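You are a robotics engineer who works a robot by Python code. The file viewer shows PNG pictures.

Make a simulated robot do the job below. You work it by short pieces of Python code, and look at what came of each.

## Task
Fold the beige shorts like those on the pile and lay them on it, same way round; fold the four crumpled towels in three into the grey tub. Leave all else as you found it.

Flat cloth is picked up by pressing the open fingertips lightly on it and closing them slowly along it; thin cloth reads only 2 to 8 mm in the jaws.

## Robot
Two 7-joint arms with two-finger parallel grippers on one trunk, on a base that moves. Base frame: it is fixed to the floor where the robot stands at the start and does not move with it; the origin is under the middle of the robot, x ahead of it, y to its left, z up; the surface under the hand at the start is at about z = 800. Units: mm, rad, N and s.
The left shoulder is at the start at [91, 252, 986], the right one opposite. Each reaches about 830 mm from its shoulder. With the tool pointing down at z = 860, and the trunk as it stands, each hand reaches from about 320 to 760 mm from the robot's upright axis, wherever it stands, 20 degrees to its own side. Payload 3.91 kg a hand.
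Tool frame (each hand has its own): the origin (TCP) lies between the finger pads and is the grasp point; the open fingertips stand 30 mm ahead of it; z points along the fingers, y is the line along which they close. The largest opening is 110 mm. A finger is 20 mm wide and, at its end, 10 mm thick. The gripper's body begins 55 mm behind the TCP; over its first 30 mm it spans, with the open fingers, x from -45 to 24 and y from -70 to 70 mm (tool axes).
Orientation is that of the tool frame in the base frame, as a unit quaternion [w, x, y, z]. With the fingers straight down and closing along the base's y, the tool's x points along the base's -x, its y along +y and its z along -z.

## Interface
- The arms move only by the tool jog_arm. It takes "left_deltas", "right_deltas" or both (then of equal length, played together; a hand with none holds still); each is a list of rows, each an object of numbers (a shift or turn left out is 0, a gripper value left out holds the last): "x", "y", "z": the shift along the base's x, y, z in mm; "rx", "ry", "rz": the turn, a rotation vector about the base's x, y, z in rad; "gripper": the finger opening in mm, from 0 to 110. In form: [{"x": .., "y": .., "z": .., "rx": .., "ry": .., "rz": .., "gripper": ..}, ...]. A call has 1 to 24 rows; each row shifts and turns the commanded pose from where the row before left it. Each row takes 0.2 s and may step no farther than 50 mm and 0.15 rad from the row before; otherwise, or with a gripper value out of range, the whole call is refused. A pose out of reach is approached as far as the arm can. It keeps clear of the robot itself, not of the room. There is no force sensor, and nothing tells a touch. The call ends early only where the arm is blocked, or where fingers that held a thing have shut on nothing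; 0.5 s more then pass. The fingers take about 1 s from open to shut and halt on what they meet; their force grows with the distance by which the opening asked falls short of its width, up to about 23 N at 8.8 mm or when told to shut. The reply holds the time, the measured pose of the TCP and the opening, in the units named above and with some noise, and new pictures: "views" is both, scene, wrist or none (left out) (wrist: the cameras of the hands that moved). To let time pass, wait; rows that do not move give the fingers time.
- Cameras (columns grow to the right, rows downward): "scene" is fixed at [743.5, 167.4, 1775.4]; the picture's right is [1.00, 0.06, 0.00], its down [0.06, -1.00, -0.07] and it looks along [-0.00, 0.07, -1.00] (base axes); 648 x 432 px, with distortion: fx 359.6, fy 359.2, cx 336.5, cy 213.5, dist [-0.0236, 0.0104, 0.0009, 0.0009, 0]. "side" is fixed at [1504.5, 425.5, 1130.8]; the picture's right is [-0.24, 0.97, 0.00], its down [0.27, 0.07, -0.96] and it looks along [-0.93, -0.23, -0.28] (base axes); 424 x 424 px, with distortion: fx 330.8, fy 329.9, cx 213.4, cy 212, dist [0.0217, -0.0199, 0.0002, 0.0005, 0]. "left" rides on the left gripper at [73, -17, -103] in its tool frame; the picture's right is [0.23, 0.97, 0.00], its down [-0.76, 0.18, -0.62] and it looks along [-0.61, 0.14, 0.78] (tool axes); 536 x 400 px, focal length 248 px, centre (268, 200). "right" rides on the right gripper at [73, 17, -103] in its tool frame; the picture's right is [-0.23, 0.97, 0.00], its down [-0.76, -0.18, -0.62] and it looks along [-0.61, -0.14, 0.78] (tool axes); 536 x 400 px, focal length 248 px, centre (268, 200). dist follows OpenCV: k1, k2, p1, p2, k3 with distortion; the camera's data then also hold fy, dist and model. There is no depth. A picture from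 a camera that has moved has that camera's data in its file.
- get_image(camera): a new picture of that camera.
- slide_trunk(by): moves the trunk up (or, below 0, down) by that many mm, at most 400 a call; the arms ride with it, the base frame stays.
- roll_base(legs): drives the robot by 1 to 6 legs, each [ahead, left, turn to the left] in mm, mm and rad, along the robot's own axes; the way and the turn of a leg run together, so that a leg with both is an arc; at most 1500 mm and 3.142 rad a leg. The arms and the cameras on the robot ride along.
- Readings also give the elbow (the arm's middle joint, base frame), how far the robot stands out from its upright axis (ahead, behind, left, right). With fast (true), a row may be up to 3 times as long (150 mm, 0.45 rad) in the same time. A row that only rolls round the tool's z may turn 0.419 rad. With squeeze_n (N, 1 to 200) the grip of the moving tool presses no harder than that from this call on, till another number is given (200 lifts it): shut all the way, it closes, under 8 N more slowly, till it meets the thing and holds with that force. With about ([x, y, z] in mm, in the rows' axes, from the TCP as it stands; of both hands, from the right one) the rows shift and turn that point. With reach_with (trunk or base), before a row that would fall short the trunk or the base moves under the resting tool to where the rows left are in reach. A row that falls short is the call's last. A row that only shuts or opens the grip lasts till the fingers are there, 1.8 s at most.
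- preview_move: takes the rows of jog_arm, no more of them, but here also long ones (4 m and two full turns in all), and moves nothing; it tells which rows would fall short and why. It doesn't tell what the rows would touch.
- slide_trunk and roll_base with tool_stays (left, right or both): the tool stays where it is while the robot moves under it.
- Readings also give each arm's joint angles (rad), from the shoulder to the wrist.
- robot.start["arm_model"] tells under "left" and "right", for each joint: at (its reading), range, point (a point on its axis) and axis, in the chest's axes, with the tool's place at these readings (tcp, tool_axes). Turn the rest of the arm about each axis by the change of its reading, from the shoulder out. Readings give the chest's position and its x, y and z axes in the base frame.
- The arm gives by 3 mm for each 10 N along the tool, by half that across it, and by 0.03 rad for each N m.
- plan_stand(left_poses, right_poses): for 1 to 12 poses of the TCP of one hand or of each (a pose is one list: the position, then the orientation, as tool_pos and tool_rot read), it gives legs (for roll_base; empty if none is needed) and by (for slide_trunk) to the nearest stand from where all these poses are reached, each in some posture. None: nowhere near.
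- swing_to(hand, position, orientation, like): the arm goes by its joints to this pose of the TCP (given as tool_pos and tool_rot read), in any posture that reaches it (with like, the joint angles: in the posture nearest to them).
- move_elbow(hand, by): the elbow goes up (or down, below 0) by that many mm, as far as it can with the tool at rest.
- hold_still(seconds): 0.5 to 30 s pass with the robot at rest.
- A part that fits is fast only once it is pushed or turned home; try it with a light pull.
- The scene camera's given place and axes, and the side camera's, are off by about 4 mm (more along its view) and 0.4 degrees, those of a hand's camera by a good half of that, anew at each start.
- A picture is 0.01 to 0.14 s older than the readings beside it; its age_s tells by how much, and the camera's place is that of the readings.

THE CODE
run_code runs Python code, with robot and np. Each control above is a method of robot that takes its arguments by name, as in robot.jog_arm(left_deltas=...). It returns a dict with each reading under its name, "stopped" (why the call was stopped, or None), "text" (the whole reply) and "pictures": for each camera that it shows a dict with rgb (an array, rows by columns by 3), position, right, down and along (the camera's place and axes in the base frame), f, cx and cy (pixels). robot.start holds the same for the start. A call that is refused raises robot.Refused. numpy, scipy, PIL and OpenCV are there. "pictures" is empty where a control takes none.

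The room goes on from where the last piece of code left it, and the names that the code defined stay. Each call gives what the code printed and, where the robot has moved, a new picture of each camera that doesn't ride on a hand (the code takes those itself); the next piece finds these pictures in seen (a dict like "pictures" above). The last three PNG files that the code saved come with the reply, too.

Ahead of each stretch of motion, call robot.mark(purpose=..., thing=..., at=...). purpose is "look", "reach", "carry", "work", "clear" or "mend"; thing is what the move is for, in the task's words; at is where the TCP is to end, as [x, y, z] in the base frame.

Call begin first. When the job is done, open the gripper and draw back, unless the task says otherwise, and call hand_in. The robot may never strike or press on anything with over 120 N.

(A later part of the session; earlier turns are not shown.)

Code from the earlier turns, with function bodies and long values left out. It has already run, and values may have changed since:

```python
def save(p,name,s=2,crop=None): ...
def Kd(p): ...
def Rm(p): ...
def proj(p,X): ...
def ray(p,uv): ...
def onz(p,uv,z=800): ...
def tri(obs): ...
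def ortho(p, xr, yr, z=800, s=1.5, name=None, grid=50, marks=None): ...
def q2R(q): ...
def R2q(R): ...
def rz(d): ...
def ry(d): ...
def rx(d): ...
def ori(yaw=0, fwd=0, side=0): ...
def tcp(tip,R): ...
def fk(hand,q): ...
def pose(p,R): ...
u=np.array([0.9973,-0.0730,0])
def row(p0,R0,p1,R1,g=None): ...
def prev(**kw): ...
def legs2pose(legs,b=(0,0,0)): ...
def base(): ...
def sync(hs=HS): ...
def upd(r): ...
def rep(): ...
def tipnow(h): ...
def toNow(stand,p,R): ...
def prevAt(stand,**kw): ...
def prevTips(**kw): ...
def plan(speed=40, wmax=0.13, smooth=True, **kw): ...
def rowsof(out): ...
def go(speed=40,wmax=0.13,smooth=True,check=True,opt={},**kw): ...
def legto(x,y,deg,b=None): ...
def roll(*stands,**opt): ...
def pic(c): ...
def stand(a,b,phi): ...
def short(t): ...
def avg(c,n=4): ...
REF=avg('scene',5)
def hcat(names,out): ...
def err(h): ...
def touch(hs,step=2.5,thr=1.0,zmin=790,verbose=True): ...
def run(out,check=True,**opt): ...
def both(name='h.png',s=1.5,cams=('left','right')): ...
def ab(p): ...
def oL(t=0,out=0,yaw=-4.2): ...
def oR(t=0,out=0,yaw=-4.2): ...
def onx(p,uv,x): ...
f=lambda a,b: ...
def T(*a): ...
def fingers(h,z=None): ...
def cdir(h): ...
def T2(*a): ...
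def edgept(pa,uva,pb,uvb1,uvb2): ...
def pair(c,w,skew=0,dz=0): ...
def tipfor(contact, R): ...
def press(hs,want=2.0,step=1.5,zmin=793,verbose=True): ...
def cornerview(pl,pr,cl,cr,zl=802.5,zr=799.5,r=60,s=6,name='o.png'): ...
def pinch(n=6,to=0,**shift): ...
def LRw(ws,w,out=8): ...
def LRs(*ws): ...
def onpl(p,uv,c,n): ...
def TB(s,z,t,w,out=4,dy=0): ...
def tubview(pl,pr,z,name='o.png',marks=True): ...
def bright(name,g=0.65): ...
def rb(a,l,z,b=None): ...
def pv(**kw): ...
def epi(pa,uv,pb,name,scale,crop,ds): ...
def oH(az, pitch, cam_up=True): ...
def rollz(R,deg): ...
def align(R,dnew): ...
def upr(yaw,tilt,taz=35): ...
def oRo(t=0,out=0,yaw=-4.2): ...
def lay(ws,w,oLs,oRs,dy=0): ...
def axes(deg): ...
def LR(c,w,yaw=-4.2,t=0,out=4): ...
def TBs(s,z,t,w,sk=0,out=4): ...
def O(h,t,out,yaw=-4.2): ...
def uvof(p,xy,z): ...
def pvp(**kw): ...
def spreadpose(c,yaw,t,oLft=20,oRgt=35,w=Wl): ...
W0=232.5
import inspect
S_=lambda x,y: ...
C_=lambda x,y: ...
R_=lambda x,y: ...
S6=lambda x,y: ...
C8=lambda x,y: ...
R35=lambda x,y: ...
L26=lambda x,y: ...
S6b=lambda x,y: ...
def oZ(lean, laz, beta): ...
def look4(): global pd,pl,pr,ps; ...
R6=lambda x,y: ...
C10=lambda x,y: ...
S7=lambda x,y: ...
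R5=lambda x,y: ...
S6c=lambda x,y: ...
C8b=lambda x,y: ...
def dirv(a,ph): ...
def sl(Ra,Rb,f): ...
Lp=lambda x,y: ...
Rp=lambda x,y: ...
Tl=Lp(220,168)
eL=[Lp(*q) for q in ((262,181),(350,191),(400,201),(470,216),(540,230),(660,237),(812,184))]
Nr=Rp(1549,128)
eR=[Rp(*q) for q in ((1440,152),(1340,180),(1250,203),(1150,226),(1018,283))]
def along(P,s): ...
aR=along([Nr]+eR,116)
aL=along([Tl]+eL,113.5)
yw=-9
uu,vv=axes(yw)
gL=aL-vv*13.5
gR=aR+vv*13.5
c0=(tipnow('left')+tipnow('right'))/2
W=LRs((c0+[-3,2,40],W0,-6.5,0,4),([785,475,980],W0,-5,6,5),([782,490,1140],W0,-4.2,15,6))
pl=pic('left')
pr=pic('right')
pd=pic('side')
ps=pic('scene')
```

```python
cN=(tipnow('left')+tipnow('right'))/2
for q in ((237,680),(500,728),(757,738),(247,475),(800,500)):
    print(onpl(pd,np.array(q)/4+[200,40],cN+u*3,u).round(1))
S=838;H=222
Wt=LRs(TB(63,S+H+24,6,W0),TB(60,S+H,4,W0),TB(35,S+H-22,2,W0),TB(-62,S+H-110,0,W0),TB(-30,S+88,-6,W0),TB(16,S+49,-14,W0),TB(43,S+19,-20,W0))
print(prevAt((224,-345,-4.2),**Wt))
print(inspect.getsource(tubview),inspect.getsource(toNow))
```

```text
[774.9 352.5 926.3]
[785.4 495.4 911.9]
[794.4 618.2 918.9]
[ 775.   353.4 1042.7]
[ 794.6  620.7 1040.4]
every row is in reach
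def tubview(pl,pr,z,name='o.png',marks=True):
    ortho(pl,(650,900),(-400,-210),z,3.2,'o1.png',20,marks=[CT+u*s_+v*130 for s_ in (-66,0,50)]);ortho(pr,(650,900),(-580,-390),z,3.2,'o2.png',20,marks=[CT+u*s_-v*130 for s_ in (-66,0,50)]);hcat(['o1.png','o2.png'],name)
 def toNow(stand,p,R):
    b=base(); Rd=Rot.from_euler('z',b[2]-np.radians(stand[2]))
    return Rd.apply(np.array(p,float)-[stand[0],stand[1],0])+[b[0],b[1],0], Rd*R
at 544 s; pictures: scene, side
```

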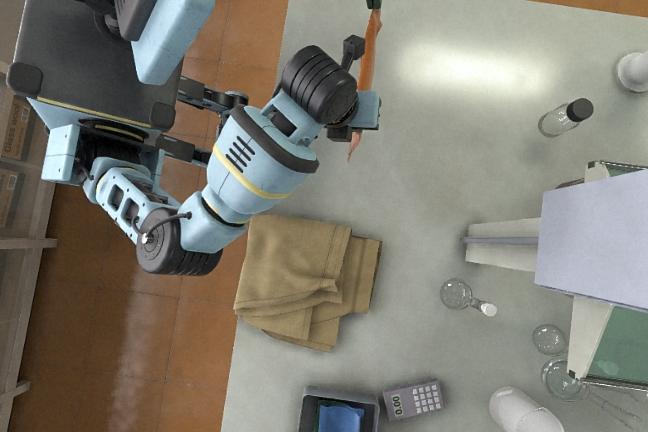

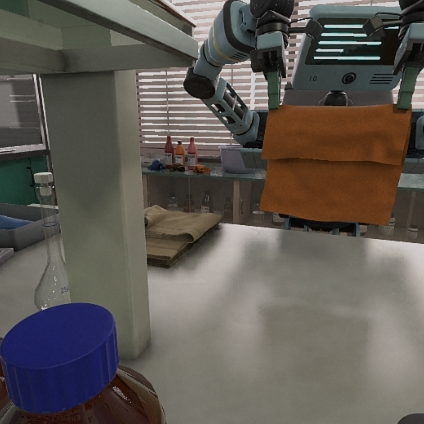

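```python
robot.mark(purpose='carry',thing='orange towel to the grey tub',at=[float(x) for x in tcp(*Wt['right'][0])])
roll((224,-345,-4.2));rep()
pl=pic('left');pr=pic('right')
save(np.concatenate([pl['rgb'],pr['rgb']],1),'h.png',1.6);bright('h.png',0.75)
tubview(pl,pr,840)
```

```text
left tip [ 800.6 -296.7 1139.6] err [0. 0. 0.] [0. 0. 0.] gap 2.4 q [ 2.57  0.37 -1.28  1.3  -1.44  1.86 -0.58] elb [613.0, -41.1, 1194.1]
right tip [ 782.7 -528.3 1140.2] err [0. 0. 0.] [0. 0. 0.] gap 2.4 q [ 2.78  0.45 -1.63  1.33 -1.2   1.66 -0.66] elb [523.0, -750.9, 1236.9]
base [220.7, -357.1, -0.079] chest [281.8, -360.8, 1064.4] t 552.2 stopped None
at 552 s; pictures: scene, side, h.png, o.png
```

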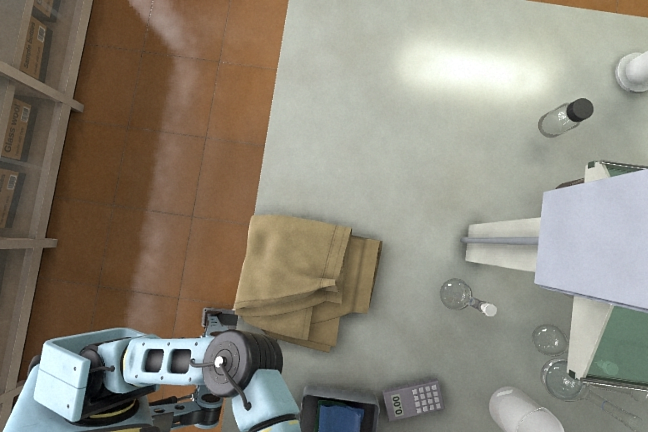

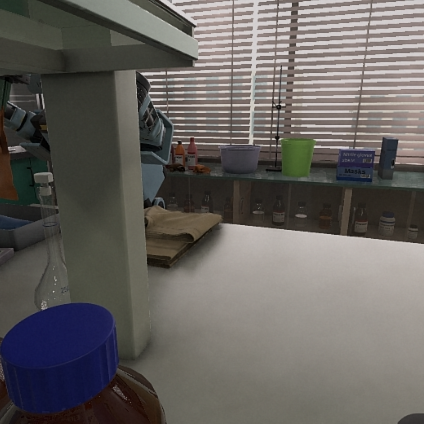

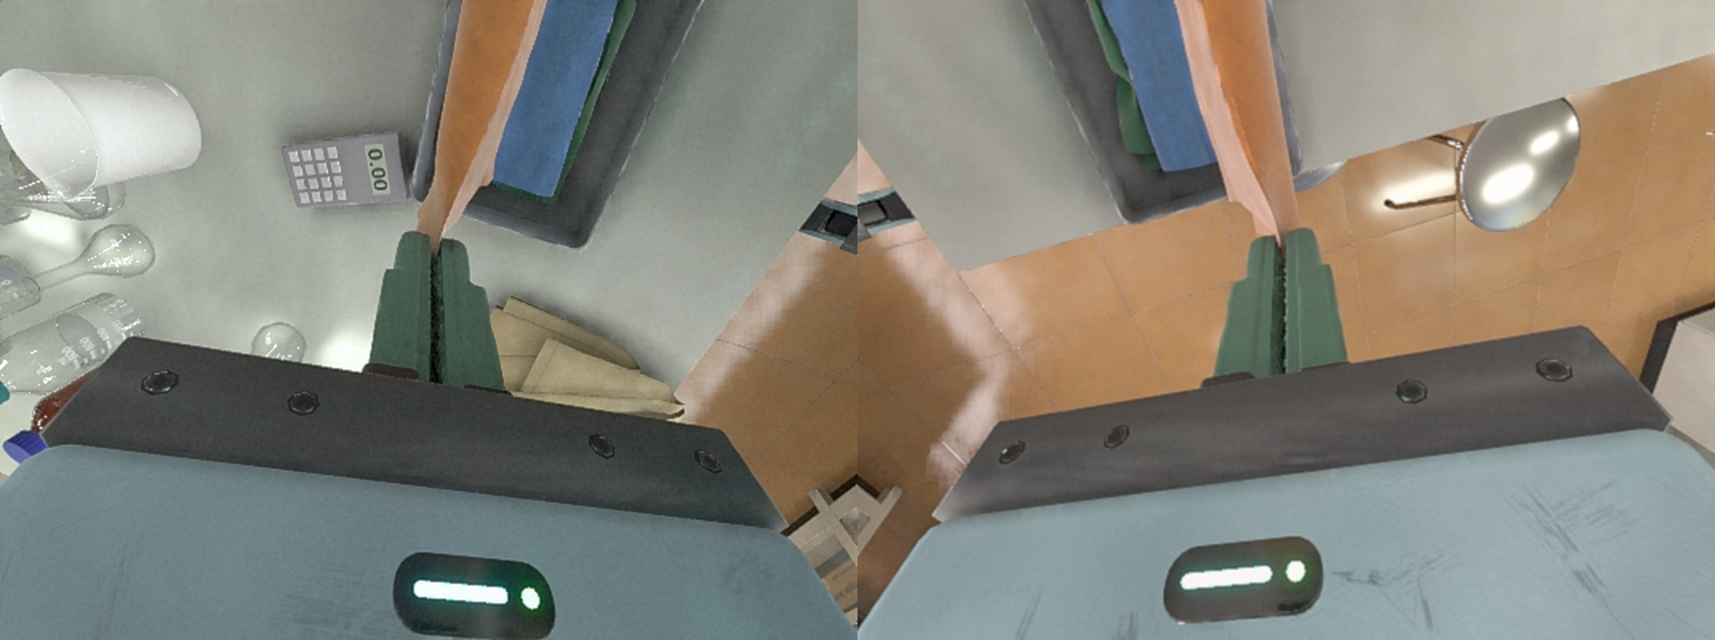

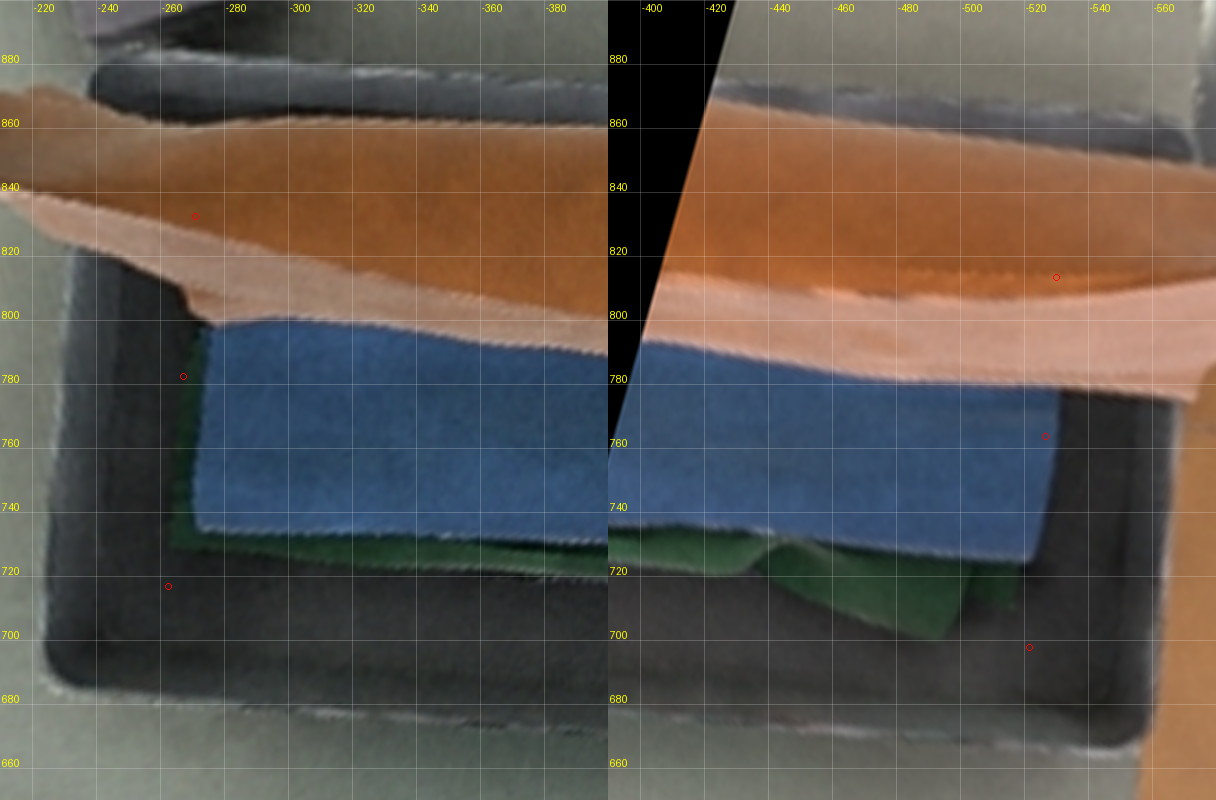

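```python
S=838;H=222
W1=LRs(TB(63,S+H+24,6,W0),TB(60,S+H,4,W0),TB(35,S+H-22,2,W0),TB(-62,S+H-110,0,W0))
print(pv(speed=[22,14,14,16],**W1))
robot.mark(purpose='work',thing='orange towel (fold in three into the tub)',at=[float(x) for x in tcp(*W1['right'][-1])])
go(speed=[22,14,14,16],**W1);rep()
pl=pic('left');pr=pic('right')
save(np.concatenate([pl['rgb'],pr['rgb']],1),'h.png',1.6);bright('h.png',0.75)
tubview(pl,pr,843)
```

```text
(16, 'every row is in reach')
left tip [ 719.1 -276.8  949.5] err [-0.6 -0.3 -0.5] [-0.001 -0.002  0.001] gap 2.4 q [ 2.36  0.58 -1.5   1.8  -1.33  1.64 -0.32] elb [616.0, 24.9, 1120.1]
right tip [ 702.4 -508.8  949.7] err [-0.3 -0.4 -0.3] [-0.    -0.002 -0.   ] gap 2.4 q [ 2.53  0.57 -1.73  1.79 -1.21  1.49 -0.38] elb [542.0, -789.0, 1164.0]
base [220.7, -357.2, -0.079] chest [281.5, -361.4, 1065.1] t 556.0 stopped None
at 556 s; pictures: scene, side, h.png, o.png
```

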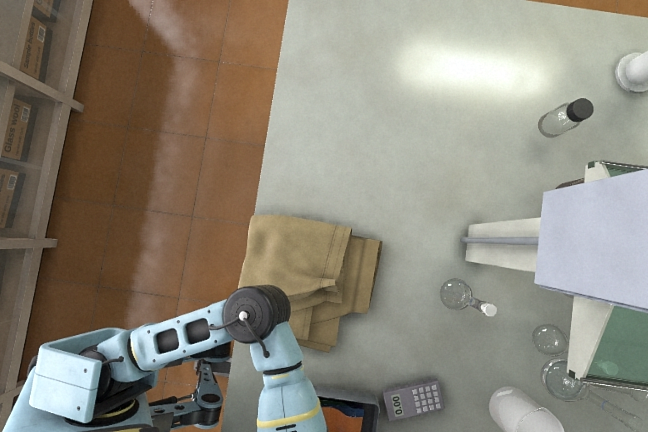

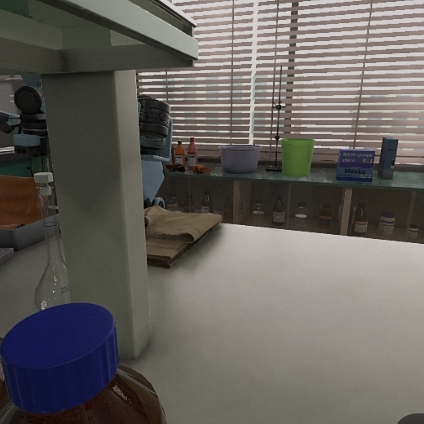

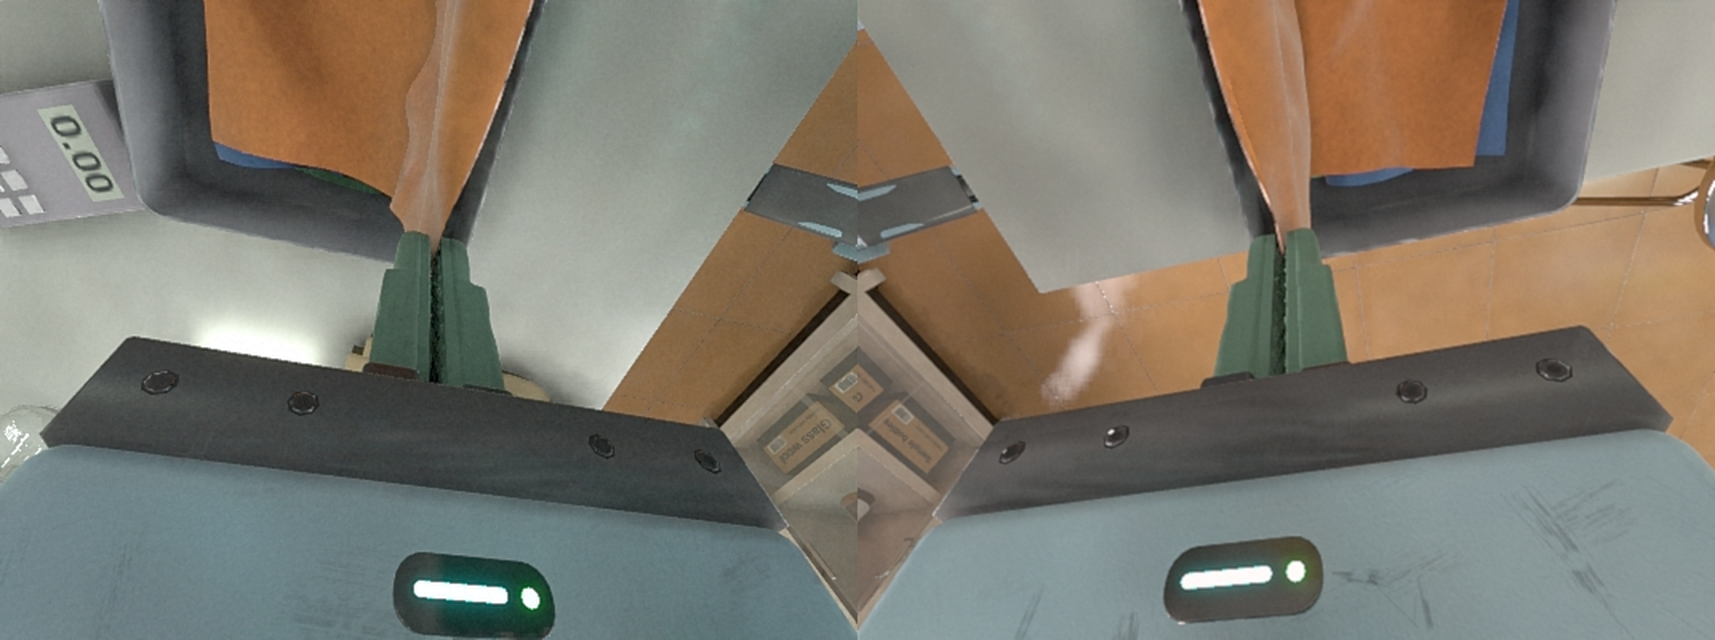

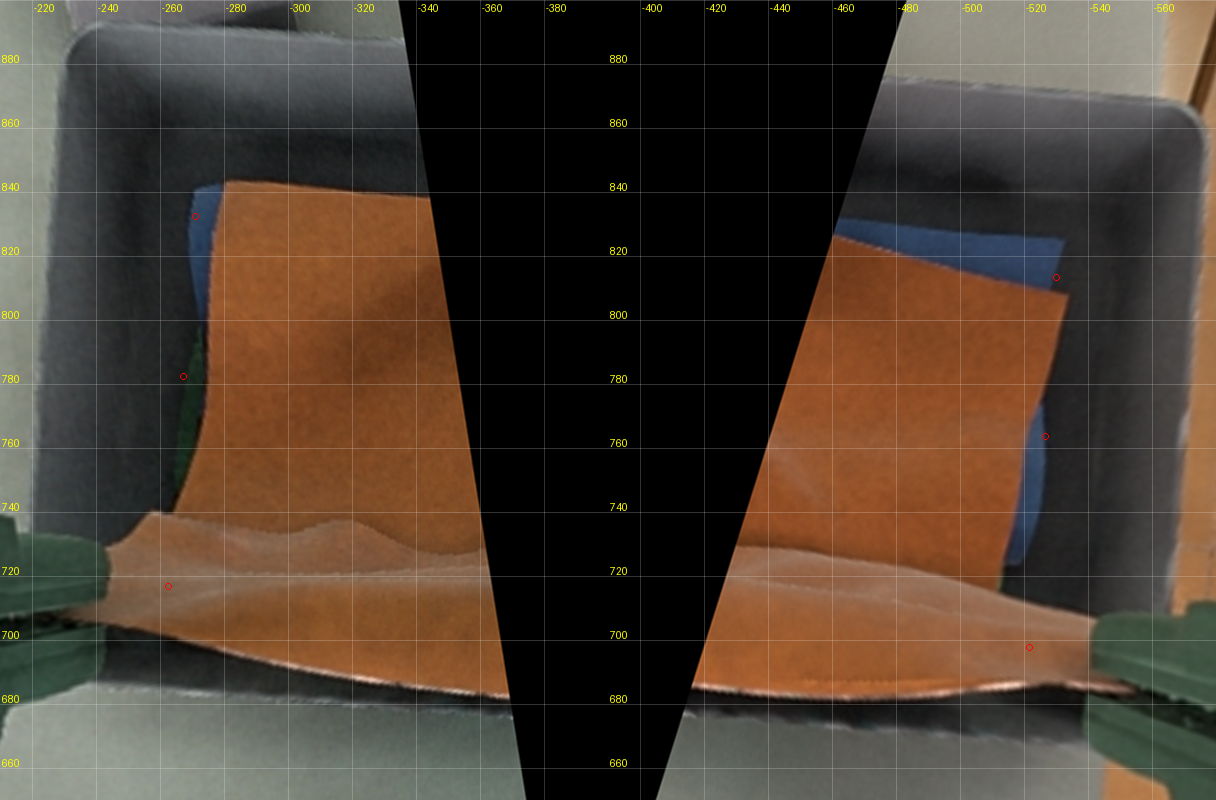

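```python
W2=LRs(TB(-30,S+89,-6,W0),TB(16,S+50,-14,W0),TB(43,S+20,-20,W0))
print(pv(speed=14,**W2))
robot.mark(purpose='work',thing='orange towel (fold in three into the tub)',at=[float(x) for x in tcp(*W2['right'][-1])])
go(speed=14,**W2);rep()
pl=pic('left');pr=pic('right')
save(np.concatenate([pl['rgb'],pr['rgb']],1),'h.png',1.6);bright('h.png',0.75)
tubview(pl,pr,852)
```

```text
(11, 'every row is in reach')
left tip [ 824.3 -284.2  858.1] err [-0.2  0.1  0.1] [-0.002 -0.003  0.001] gap 2.4 q [ 2.16  0.23 -1.57  0.88 -1.28  1.81 -0.86] elb [651.1, -91.0, 1060.0]
right tip [ 807.5 -516.8  857.8] err [ 0.1 -0.6 -0.2] [-0.004 -0.001 -0.001] gap 2.4 q [ 2.24  0.2  -1.77  0.86 -1.12  1.74 -0.91] elb [605.9, -677.1, 1081.0]
base [220.7, -357.2, -0.079] chest [281.6, -361.5, 1065.1] t 559.3 stopped None
at 559 s; pictures: scene, side, h.png, o.png
```

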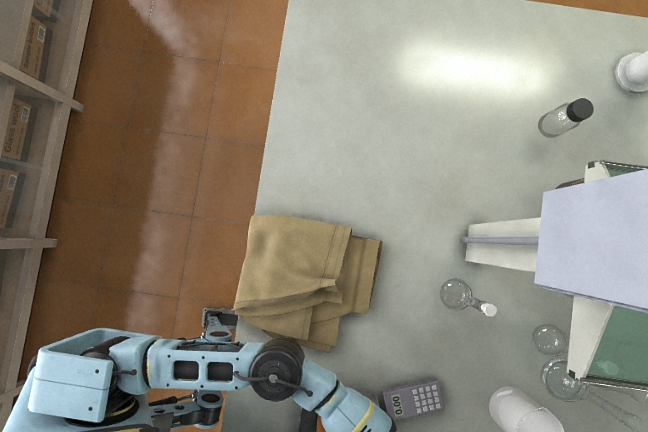

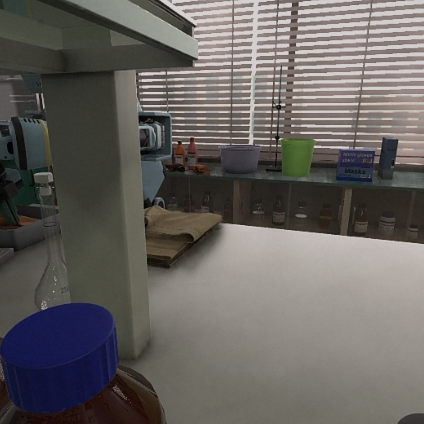

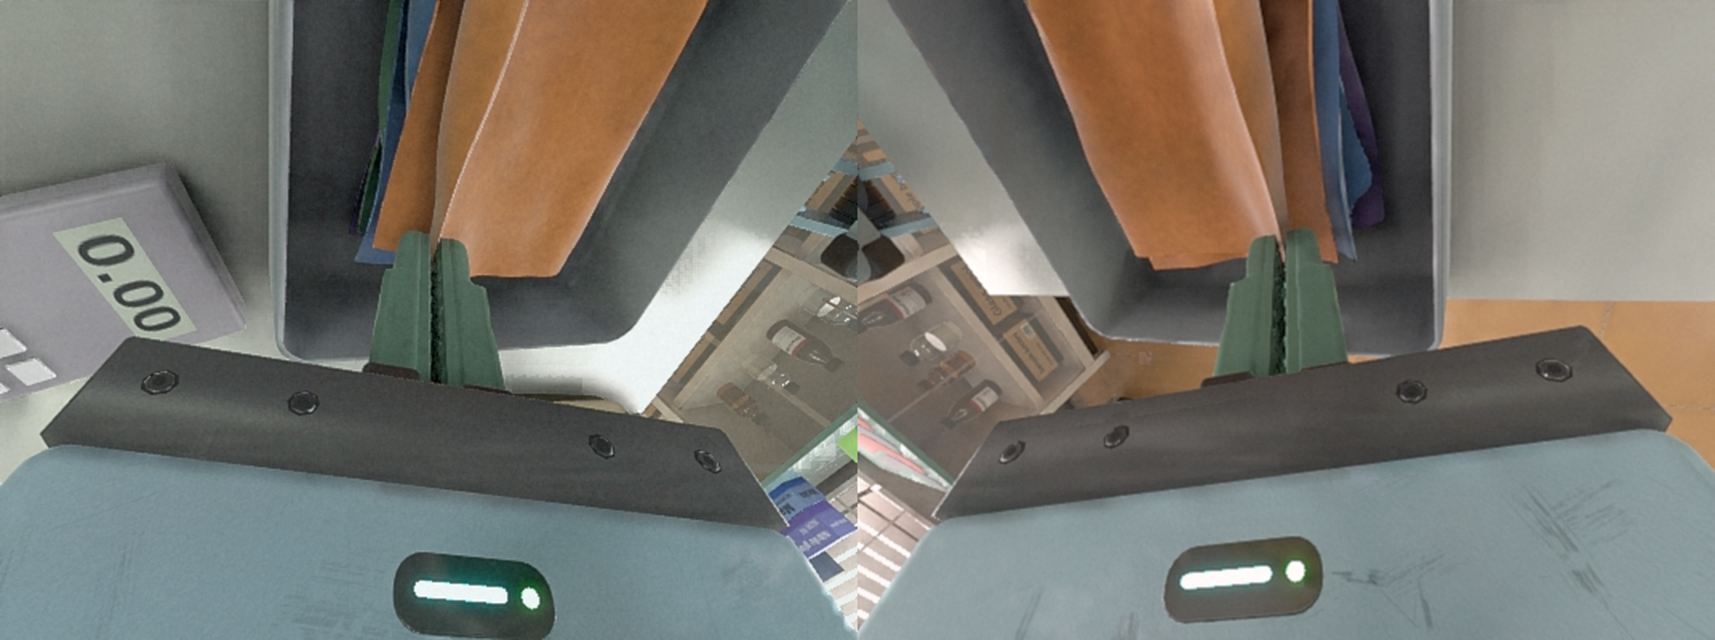

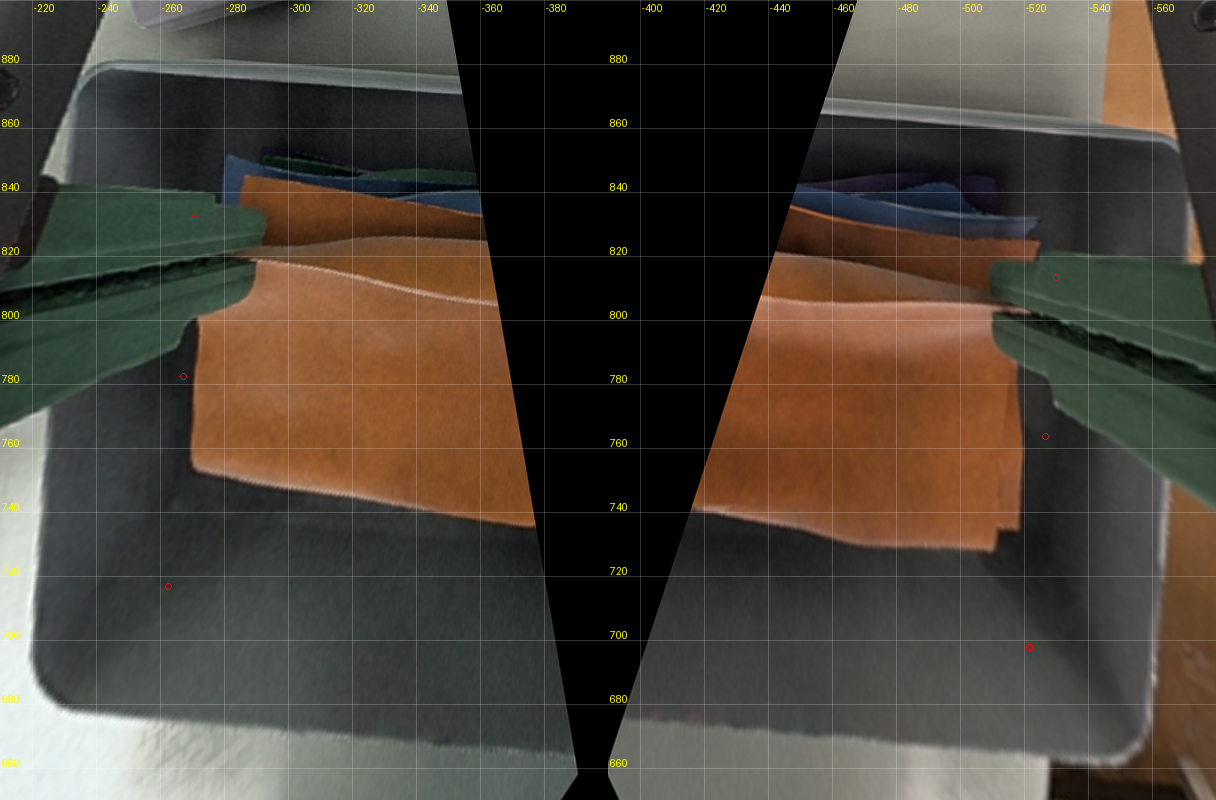

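```python
Wn=LRs(TB(47,S+18,-20,W0))
robot.mark(purpose='work',thing='orange towel (fold in three into the tub)',at=[float(x) for x in tcp(*Wn['right'][-1])])
go(speed=10,**Wn)
Wr=LRs(TB(49,S+21,-15,W0),TB(57,S+44,-8,W0),TB(35,S+160,0,W0))
Wr={h:[(t,R,g) for (t,R),g in zip(Wr[h],(22,24,30))] for h in Wr}
robot.mark(purpose='clear',thing='orange towel',at=[float(x) for x in tcp(*Wr['right'][-1][:2])])
go(speed=[2,10,30],**Wr);rep()
pl=avg('left',2);pr=avg('right',2)
save(np.concatenate([pl['rgb'],pr['rgb']],1),'h.png',1.6);bright('h.png',0.75)
tubview(pl,pr,852)
```

```text
left tip [ 816.5 -284.1  998.5] err [ 0.1 -0.5  0.5] [-0.001  0.     0.001] gap 29.6 q [ 2.42  0.39 -1.51  1.28 -1.33  1.74 -0.64] elb [631.0, -34.9, 1141.9]
right tip [ 799.7 -516.1  997.9] err [ 0.3 -0.6 -0.1] [ 0.001 -0.    -0.   ] gap 30.4 q [ 2.53  0.38 -1.71  1.27 -1.18  1.63 -0.68] elb [568.1, -733.1, 1171.9]
base [220.7, -357.2, -0.079] chest [281.6, -361.5, 1064.8] t 562.7 stopped None
at 563 s; pictures: scene, side, h.png, o.png
```

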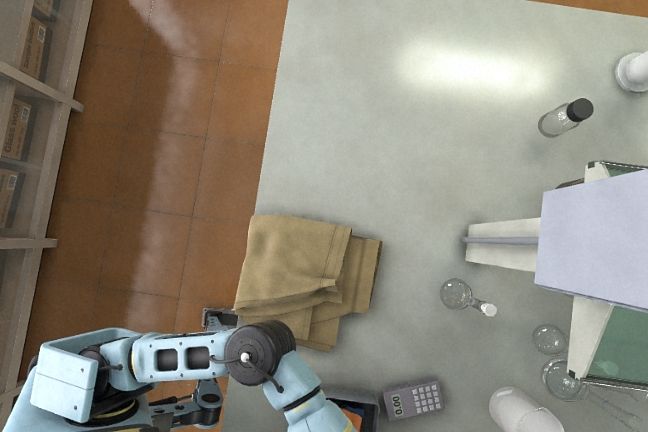

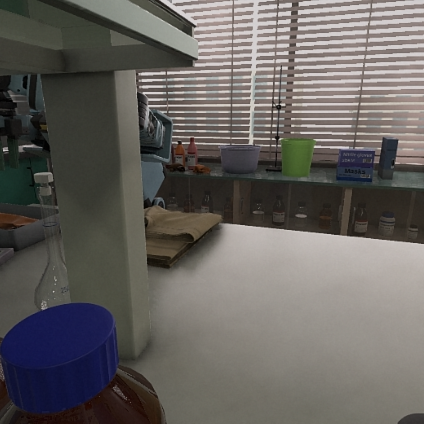

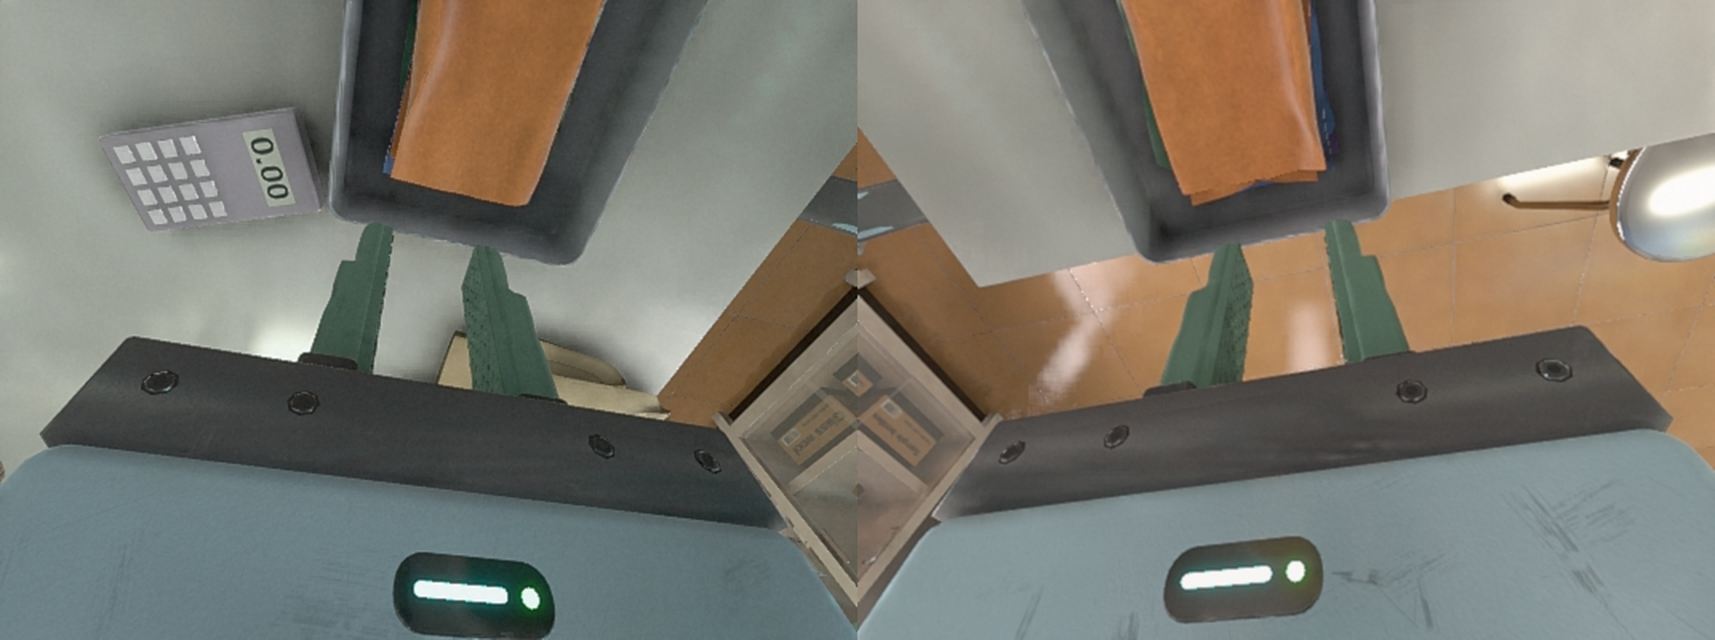

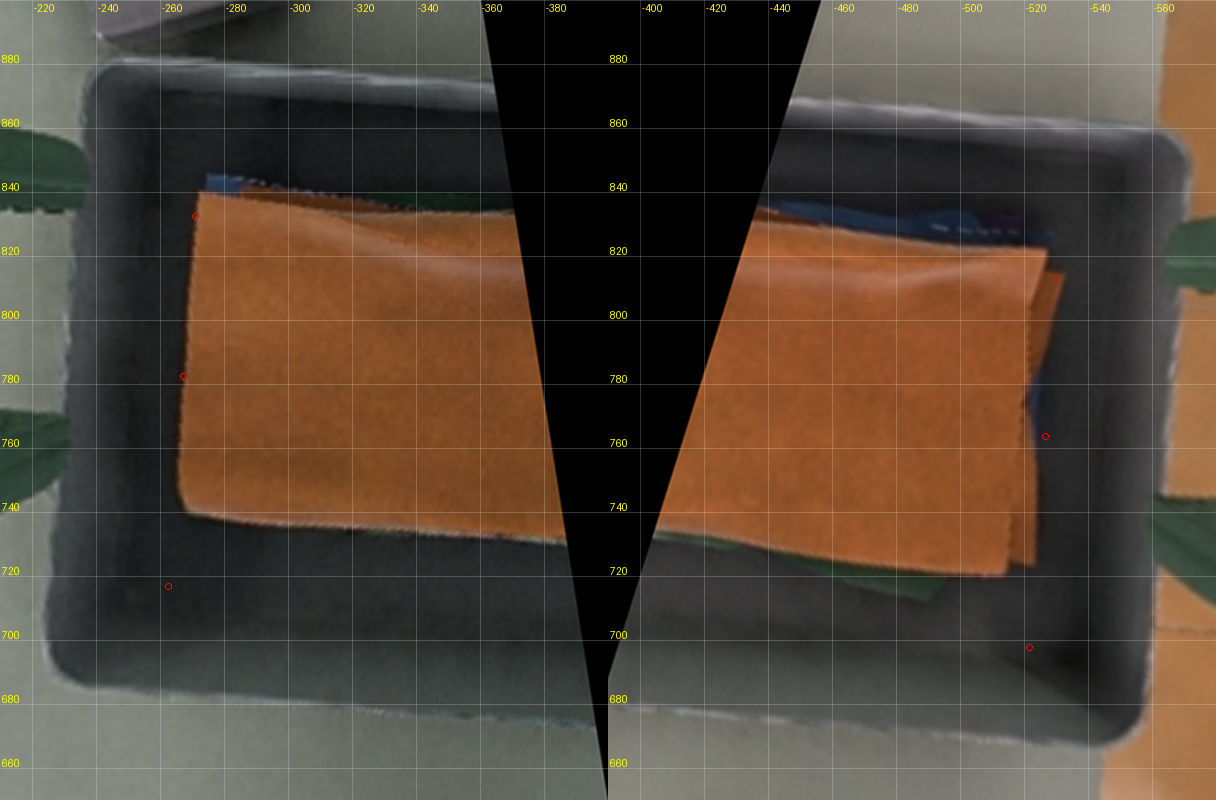

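```python
import linecache,re
ks=sorted([k for k in linecache.cache if re.match(r'code\d+$',k)],key=lambda k:int(k[4:]))
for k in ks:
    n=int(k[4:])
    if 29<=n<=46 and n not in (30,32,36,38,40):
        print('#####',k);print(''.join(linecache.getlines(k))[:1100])
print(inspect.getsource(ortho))
sc=avg('scene',6)
ortho(REF,(450,920),(-180,260),831,2.0,'o1.png',20);ortho(sc,(450,920),(-180,260),831,2.0,'o2.png',20);hcat(['o1.png','o2.png'],'o.png')
```

```text
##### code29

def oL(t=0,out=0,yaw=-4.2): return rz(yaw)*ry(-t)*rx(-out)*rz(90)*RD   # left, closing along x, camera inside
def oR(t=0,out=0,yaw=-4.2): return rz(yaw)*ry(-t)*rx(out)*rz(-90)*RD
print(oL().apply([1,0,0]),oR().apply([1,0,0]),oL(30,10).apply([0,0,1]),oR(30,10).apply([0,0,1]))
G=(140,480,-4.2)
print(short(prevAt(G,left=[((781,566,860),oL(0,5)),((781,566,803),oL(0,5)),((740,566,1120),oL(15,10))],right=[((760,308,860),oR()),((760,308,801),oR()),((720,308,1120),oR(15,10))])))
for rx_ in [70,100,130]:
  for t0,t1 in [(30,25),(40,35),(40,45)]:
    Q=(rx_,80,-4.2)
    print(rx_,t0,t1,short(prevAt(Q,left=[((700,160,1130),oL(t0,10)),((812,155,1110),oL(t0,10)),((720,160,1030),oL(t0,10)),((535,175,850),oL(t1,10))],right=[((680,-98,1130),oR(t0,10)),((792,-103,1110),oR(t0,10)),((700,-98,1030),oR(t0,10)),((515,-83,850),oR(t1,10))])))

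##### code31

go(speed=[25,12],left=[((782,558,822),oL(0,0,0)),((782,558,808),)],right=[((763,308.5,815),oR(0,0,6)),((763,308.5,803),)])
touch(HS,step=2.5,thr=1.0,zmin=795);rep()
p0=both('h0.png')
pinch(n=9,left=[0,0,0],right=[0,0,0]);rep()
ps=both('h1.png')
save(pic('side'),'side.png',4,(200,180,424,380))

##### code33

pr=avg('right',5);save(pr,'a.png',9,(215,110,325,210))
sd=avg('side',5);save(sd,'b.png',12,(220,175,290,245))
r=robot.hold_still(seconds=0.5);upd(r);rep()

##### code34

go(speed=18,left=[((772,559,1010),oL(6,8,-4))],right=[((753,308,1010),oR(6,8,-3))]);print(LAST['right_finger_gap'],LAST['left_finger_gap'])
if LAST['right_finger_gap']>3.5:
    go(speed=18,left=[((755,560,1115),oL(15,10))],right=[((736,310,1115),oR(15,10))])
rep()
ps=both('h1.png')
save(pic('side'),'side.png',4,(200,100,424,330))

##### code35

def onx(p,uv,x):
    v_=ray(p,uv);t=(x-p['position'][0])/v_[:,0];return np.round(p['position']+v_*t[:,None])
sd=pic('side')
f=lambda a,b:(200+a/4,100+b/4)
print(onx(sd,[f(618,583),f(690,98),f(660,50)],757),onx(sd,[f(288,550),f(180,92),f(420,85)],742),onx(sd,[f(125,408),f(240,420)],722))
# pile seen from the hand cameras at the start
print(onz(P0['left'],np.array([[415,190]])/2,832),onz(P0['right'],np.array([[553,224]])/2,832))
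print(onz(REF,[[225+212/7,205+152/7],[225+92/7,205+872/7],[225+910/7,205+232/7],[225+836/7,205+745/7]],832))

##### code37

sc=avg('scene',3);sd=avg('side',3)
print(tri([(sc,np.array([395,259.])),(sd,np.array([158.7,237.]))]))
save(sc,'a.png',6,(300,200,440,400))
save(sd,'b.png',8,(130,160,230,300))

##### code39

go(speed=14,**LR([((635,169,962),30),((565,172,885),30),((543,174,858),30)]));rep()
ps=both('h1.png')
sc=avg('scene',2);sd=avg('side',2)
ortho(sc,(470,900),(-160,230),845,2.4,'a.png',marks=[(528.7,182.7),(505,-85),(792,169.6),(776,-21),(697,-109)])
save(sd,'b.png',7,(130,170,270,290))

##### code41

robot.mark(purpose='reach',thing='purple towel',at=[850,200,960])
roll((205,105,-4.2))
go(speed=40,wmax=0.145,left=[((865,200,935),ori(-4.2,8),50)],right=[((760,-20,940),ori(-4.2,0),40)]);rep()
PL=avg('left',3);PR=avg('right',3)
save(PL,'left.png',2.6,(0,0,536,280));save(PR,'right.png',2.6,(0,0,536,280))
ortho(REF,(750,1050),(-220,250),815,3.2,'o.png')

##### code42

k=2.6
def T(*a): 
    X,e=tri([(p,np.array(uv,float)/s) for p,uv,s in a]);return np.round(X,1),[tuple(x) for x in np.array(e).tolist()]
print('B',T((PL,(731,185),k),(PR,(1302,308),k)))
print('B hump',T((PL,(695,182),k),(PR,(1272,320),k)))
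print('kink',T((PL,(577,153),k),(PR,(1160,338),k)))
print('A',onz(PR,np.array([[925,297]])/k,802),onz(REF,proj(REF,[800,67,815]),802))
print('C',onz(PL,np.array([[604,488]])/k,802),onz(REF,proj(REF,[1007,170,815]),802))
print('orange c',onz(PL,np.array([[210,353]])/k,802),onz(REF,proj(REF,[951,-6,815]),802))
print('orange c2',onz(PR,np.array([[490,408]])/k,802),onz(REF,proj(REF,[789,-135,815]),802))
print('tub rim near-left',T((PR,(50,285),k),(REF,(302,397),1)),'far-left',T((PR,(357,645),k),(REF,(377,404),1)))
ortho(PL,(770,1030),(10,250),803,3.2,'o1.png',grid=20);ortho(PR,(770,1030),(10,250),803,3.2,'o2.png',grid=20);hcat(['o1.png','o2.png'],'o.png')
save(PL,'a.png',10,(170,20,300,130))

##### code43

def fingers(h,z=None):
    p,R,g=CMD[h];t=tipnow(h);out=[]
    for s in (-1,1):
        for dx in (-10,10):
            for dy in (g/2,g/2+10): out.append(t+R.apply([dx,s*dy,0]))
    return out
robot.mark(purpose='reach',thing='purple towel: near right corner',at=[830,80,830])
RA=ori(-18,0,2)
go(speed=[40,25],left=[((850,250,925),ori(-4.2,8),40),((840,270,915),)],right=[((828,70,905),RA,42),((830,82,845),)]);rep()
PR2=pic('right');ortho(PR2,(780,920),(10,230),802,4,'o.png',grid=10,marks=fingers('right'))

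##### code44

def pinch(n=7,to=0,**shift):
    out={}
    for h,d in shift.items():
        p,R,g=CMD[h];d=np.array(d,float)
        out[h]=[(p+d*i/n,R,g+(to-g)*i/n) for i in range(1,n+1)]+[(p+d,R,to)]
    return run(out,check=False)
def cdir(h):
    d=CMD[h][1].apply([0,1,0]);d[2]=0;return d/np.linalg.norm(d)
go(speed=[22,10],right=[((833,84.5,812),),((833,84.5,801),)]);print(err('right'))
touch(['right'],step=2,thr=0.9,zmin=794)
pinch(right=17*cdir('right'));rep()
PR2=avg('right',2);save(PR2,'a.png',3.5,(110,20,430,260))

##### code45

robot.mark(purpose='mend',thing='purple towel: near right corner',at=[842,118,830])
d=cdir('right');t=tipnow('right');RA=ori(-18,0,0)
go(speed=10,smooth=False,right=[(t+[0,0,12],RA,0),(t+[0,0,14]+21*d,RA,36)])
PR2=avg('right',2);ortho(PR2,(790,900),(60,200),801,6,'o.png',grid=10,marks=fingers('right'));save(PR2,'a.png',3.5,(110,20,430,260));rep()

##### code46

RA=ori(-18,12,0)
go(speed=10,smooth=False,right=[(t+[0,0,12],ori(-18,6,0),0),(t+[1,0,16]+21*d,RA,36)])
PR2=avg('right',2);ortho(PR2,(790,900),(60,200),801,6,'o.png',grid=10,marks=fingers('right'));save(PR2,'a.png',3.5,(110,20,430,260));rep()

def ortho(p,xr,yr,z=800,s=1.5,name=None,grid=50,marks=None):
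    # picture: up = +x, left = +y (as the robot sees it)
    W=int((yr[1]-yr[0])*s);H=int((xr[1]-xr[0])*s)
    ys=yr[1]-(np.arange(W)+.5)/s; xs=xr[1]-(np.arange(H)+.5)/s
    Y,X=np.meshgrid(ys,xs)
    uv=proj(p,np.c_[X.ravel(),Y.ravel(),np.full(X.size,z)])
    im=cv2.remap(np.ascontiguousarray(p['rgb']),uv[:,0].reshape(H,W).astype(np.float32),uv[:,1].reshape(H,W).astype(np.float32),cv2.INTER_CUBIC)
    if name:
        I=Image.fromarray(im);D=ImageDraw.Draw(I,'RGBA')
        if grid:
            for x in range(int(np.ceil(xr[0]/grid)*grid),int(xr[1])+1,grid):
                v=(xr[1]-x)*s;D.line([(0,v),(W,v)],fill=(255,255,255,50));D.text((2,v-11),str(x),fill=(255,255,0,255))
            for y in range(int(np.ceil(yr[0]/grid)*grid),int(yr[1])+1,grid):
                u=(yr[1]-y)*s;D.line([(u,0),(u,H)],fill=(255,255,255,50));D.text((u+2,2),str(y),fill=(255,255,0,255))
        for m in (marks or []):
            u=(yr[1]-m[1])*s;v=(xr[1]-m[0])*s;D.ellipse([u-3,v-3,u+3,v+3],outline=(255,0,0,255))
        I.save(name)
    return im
at 563 s; pictures: o.png
```

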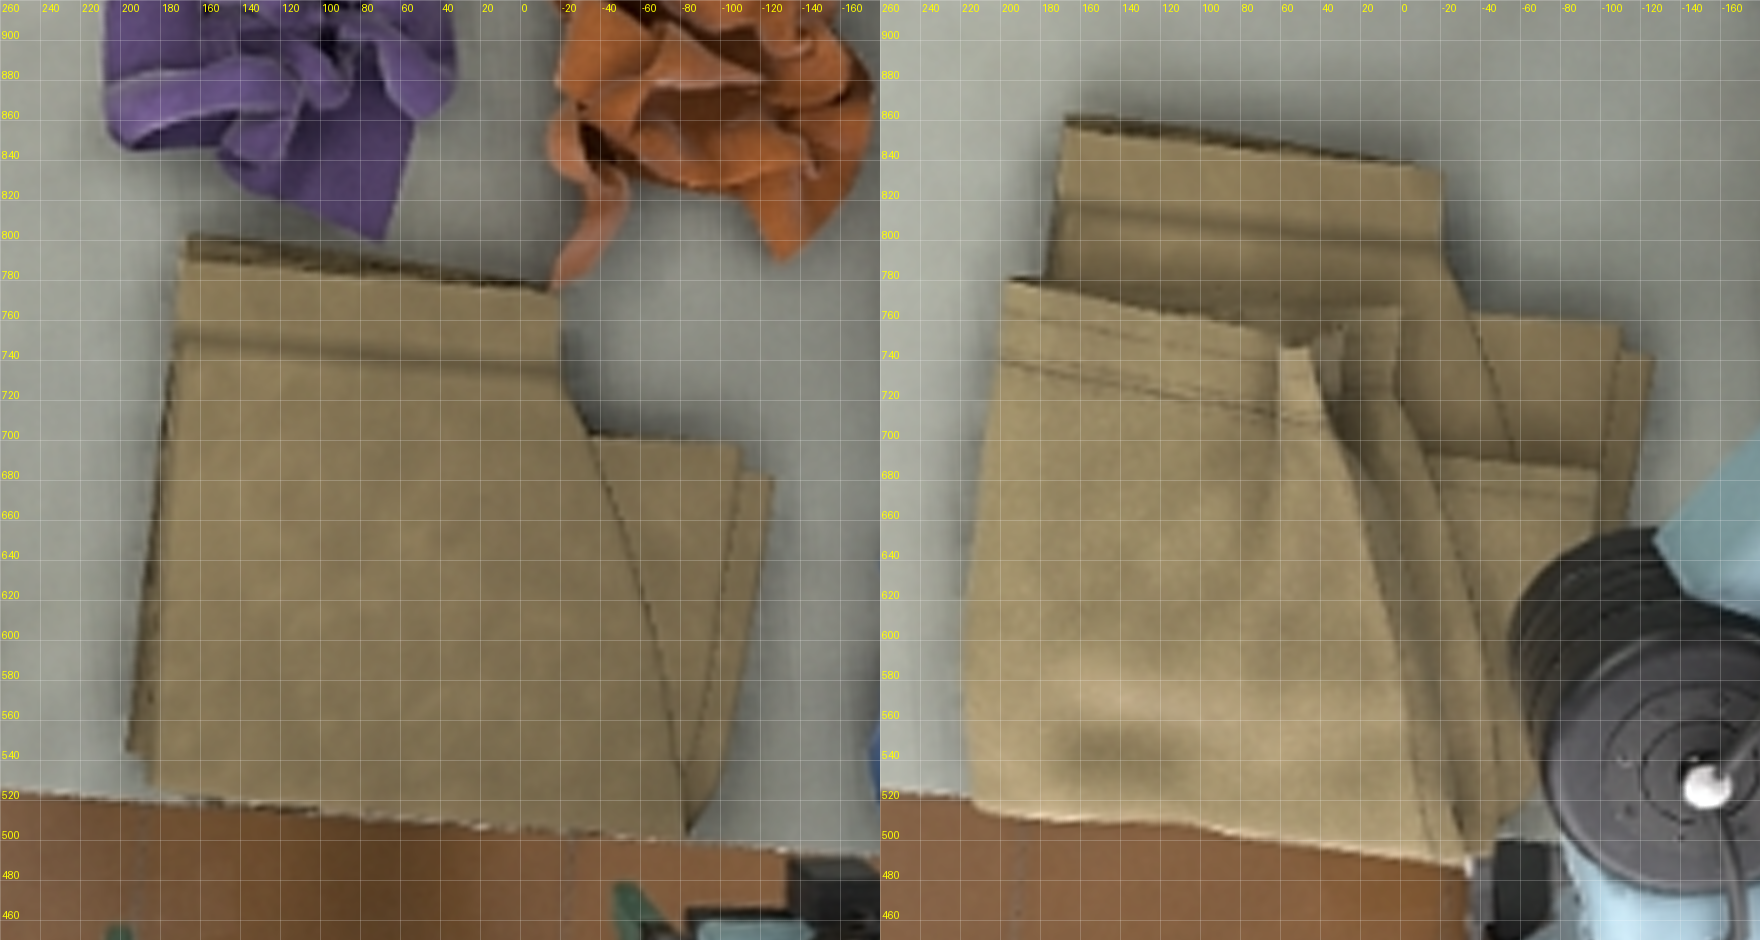

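```python
ST=(195,100,-4.2)
RLh=oZ(22,-4.2,-184.2);RRp=oZ(0,0,-6.5)
print(RLh.as_matrix().round(2),RRp.as_matrix().round(2))
Lp_=[((660,120,930),RLh),((676,120,848),RLh),((686,95,848),RLh)]
Rp_=[((890,70,930),RRp),((885,70,808),RRp),((808,74,808),RRp)]
print(prevAt(ST,left=Lp_,right=Rp_))
print(prevAt(ST,right=Rp_[:2]+[((885,70,808),RRp)]))
```

```text
[[-0.92  0.07  0.37]
 [ 0.07  1.   -0.03]
 [-0.37 -0.   -0.93]] [[ 0.99 -0.11  0.  ]
 [-0.11 -0.99 -0.  ]
 [ 0.    0.   -1.  ]]
right hand would fall short: row 1, 2 (row 1: the arm would meet the robot's body; short by 51.0 mm and 0.454 rad; another posture of the arm reaches the last pose; with reach_with the robot looks for a place from which the rows are in reach)
right hand would fall short: row 1, 2, 3 (row 1: the arm would meet the robot's body; short by 51.0 mm and 0.454 rad; no clear posture reaches the last pose from here; it does with the base 100.0 mm ahead and 0.0 to the left; it does with the tool turned by [0.332, -0.419, 0.0] rad about the base axes; with reach_with the robot looks for a place from which the rows are in reach)
at 563 s; pictures: scene, side
```

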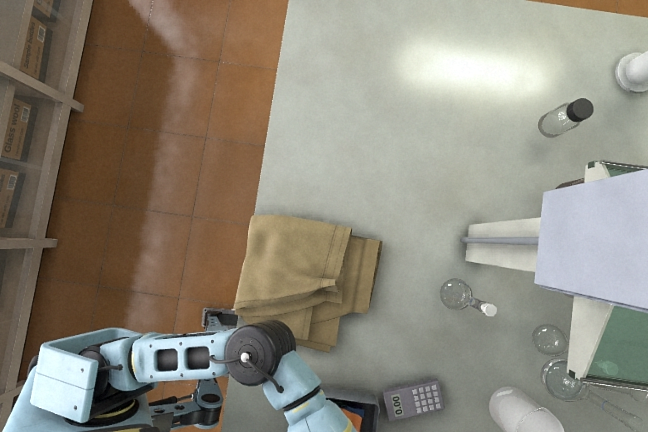

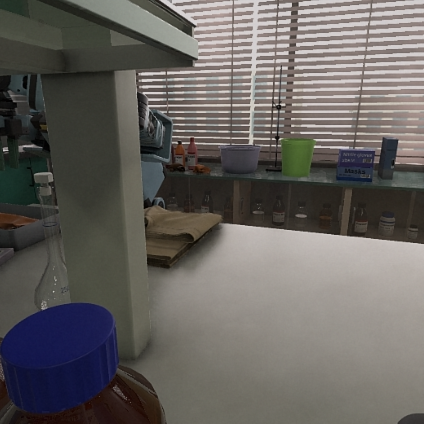

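```python
def pvAt(stand,speed=40,**kw):
    a={h:[toNow(stand,w[0],w[1])+tuple(w[2:]) for w in ws] for h,ws in kw.items()}
    return pv(speed=speed,**a)
for ST in ((195,100,-4.2),(215,130,-4.2),(230,150,-4.2)):
  for lean in (22,32):
    RLh=oZ(lean,-4.2,-184.2)
    Lp_=[((660,130,930),RLh),((676,120,848),RLh),((686,95,848),RLh)]
    Rp_=[((890,70,930),RRp),((885,70,808),RRp),((808,74,808),RRp)]
    print(ST,lean,pvAt(ST,left=Lp_,right=Rp_))
```

```text
(195, 100, -4.2) 22 (18, "right hand would fall short: row 10, 11, 12, 13 (row 10: the arm would meet the robot's body; short by 9.0 mm and 0.07 rad; another posture of the arm reaches the last pose; with reach_with the robot looks for a place from which the rows are in reach)")
(195, 100, -4.2) 32 (18, "right hand would fall short: row 10, 11, 12, 13 (row 10: the arm would meet the robot's body; short by 9.0 mm and 0.07 rad; another posture of the arm reaches the last pose; with reach_with the robot looks for a place from which the rows are in reach)")
(215, 130, -4.2) 22 (18, "right hand would fall short: row 12, 13 (row 12: the arm would meet the robot's body; short by 5.0 mm and 0.052 rad; another posture of the arm reaches the last pose; with reach_with the robot looks for a place from which the rows are in reach)")
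(215, 130, -4.2) 32 (18, "right hand would fall short: row 12, 13 (row 12: the arm would meet the robot's body; short by 4.0 mm and 0.035 rad; another posture of the arm reaches the last pose; with reach_with the robot looks for a place from which the rows are in reach)")
(230, 150, -4.2) 22 (18, 'every row is in reach')
(230, 150, -4.2) 32 (18, 'every row is in reach')
at 563 s; pictures: scene, side
```

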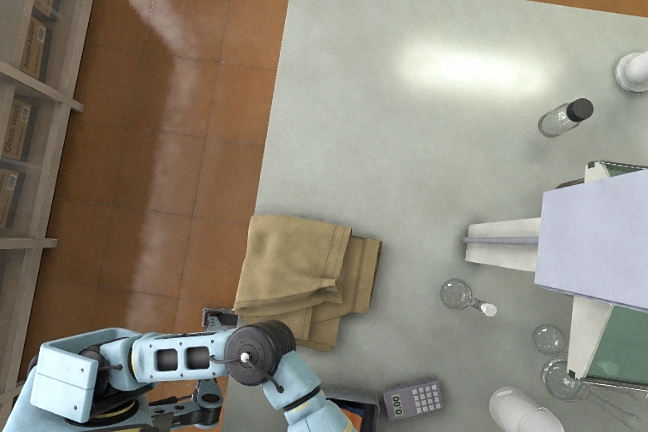

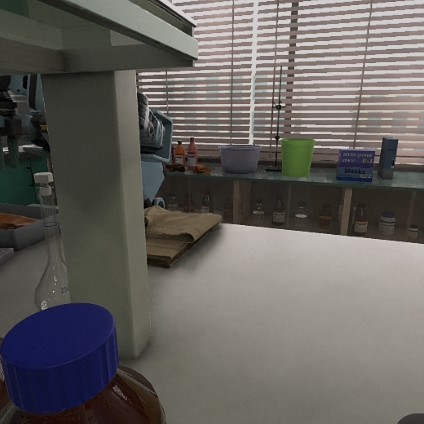

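```python
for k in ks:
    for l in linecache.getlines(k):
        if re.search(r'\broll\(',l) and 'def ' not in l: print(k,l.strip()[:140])
for ST in ((205,150,-4.2),(210,180,-4.2)):
    RLh=oZ(26,-4.2,-184.2)
    Lp_=[((660,130,930),RLh),((676,120,848),RLh),((686,95,848),RLh)]
    print(ST,pvAt(ST,left=Lp_,right=Rp_))
```

```text
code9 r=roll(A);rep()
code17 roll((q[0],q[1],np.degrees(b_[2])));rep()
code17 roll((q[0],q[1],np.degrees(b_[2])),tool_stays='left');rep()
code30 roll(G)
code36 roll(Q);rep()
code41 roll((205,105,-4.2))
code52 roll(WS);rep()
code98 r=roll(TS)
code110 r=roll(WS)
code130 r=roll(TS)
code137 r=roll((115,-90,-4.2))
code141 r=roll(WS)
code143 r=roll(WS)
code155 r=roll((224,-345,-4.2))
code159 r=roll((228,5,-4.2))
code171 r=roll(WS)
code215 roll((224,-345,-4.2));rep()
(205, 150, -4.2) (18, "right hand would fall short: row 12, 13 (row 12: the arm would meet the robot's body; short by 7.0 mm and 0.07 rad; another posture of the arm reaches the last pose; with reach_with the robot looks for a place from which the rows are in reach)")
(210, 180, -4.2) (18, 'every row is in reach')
at 563 s; pictures: scene, side
```

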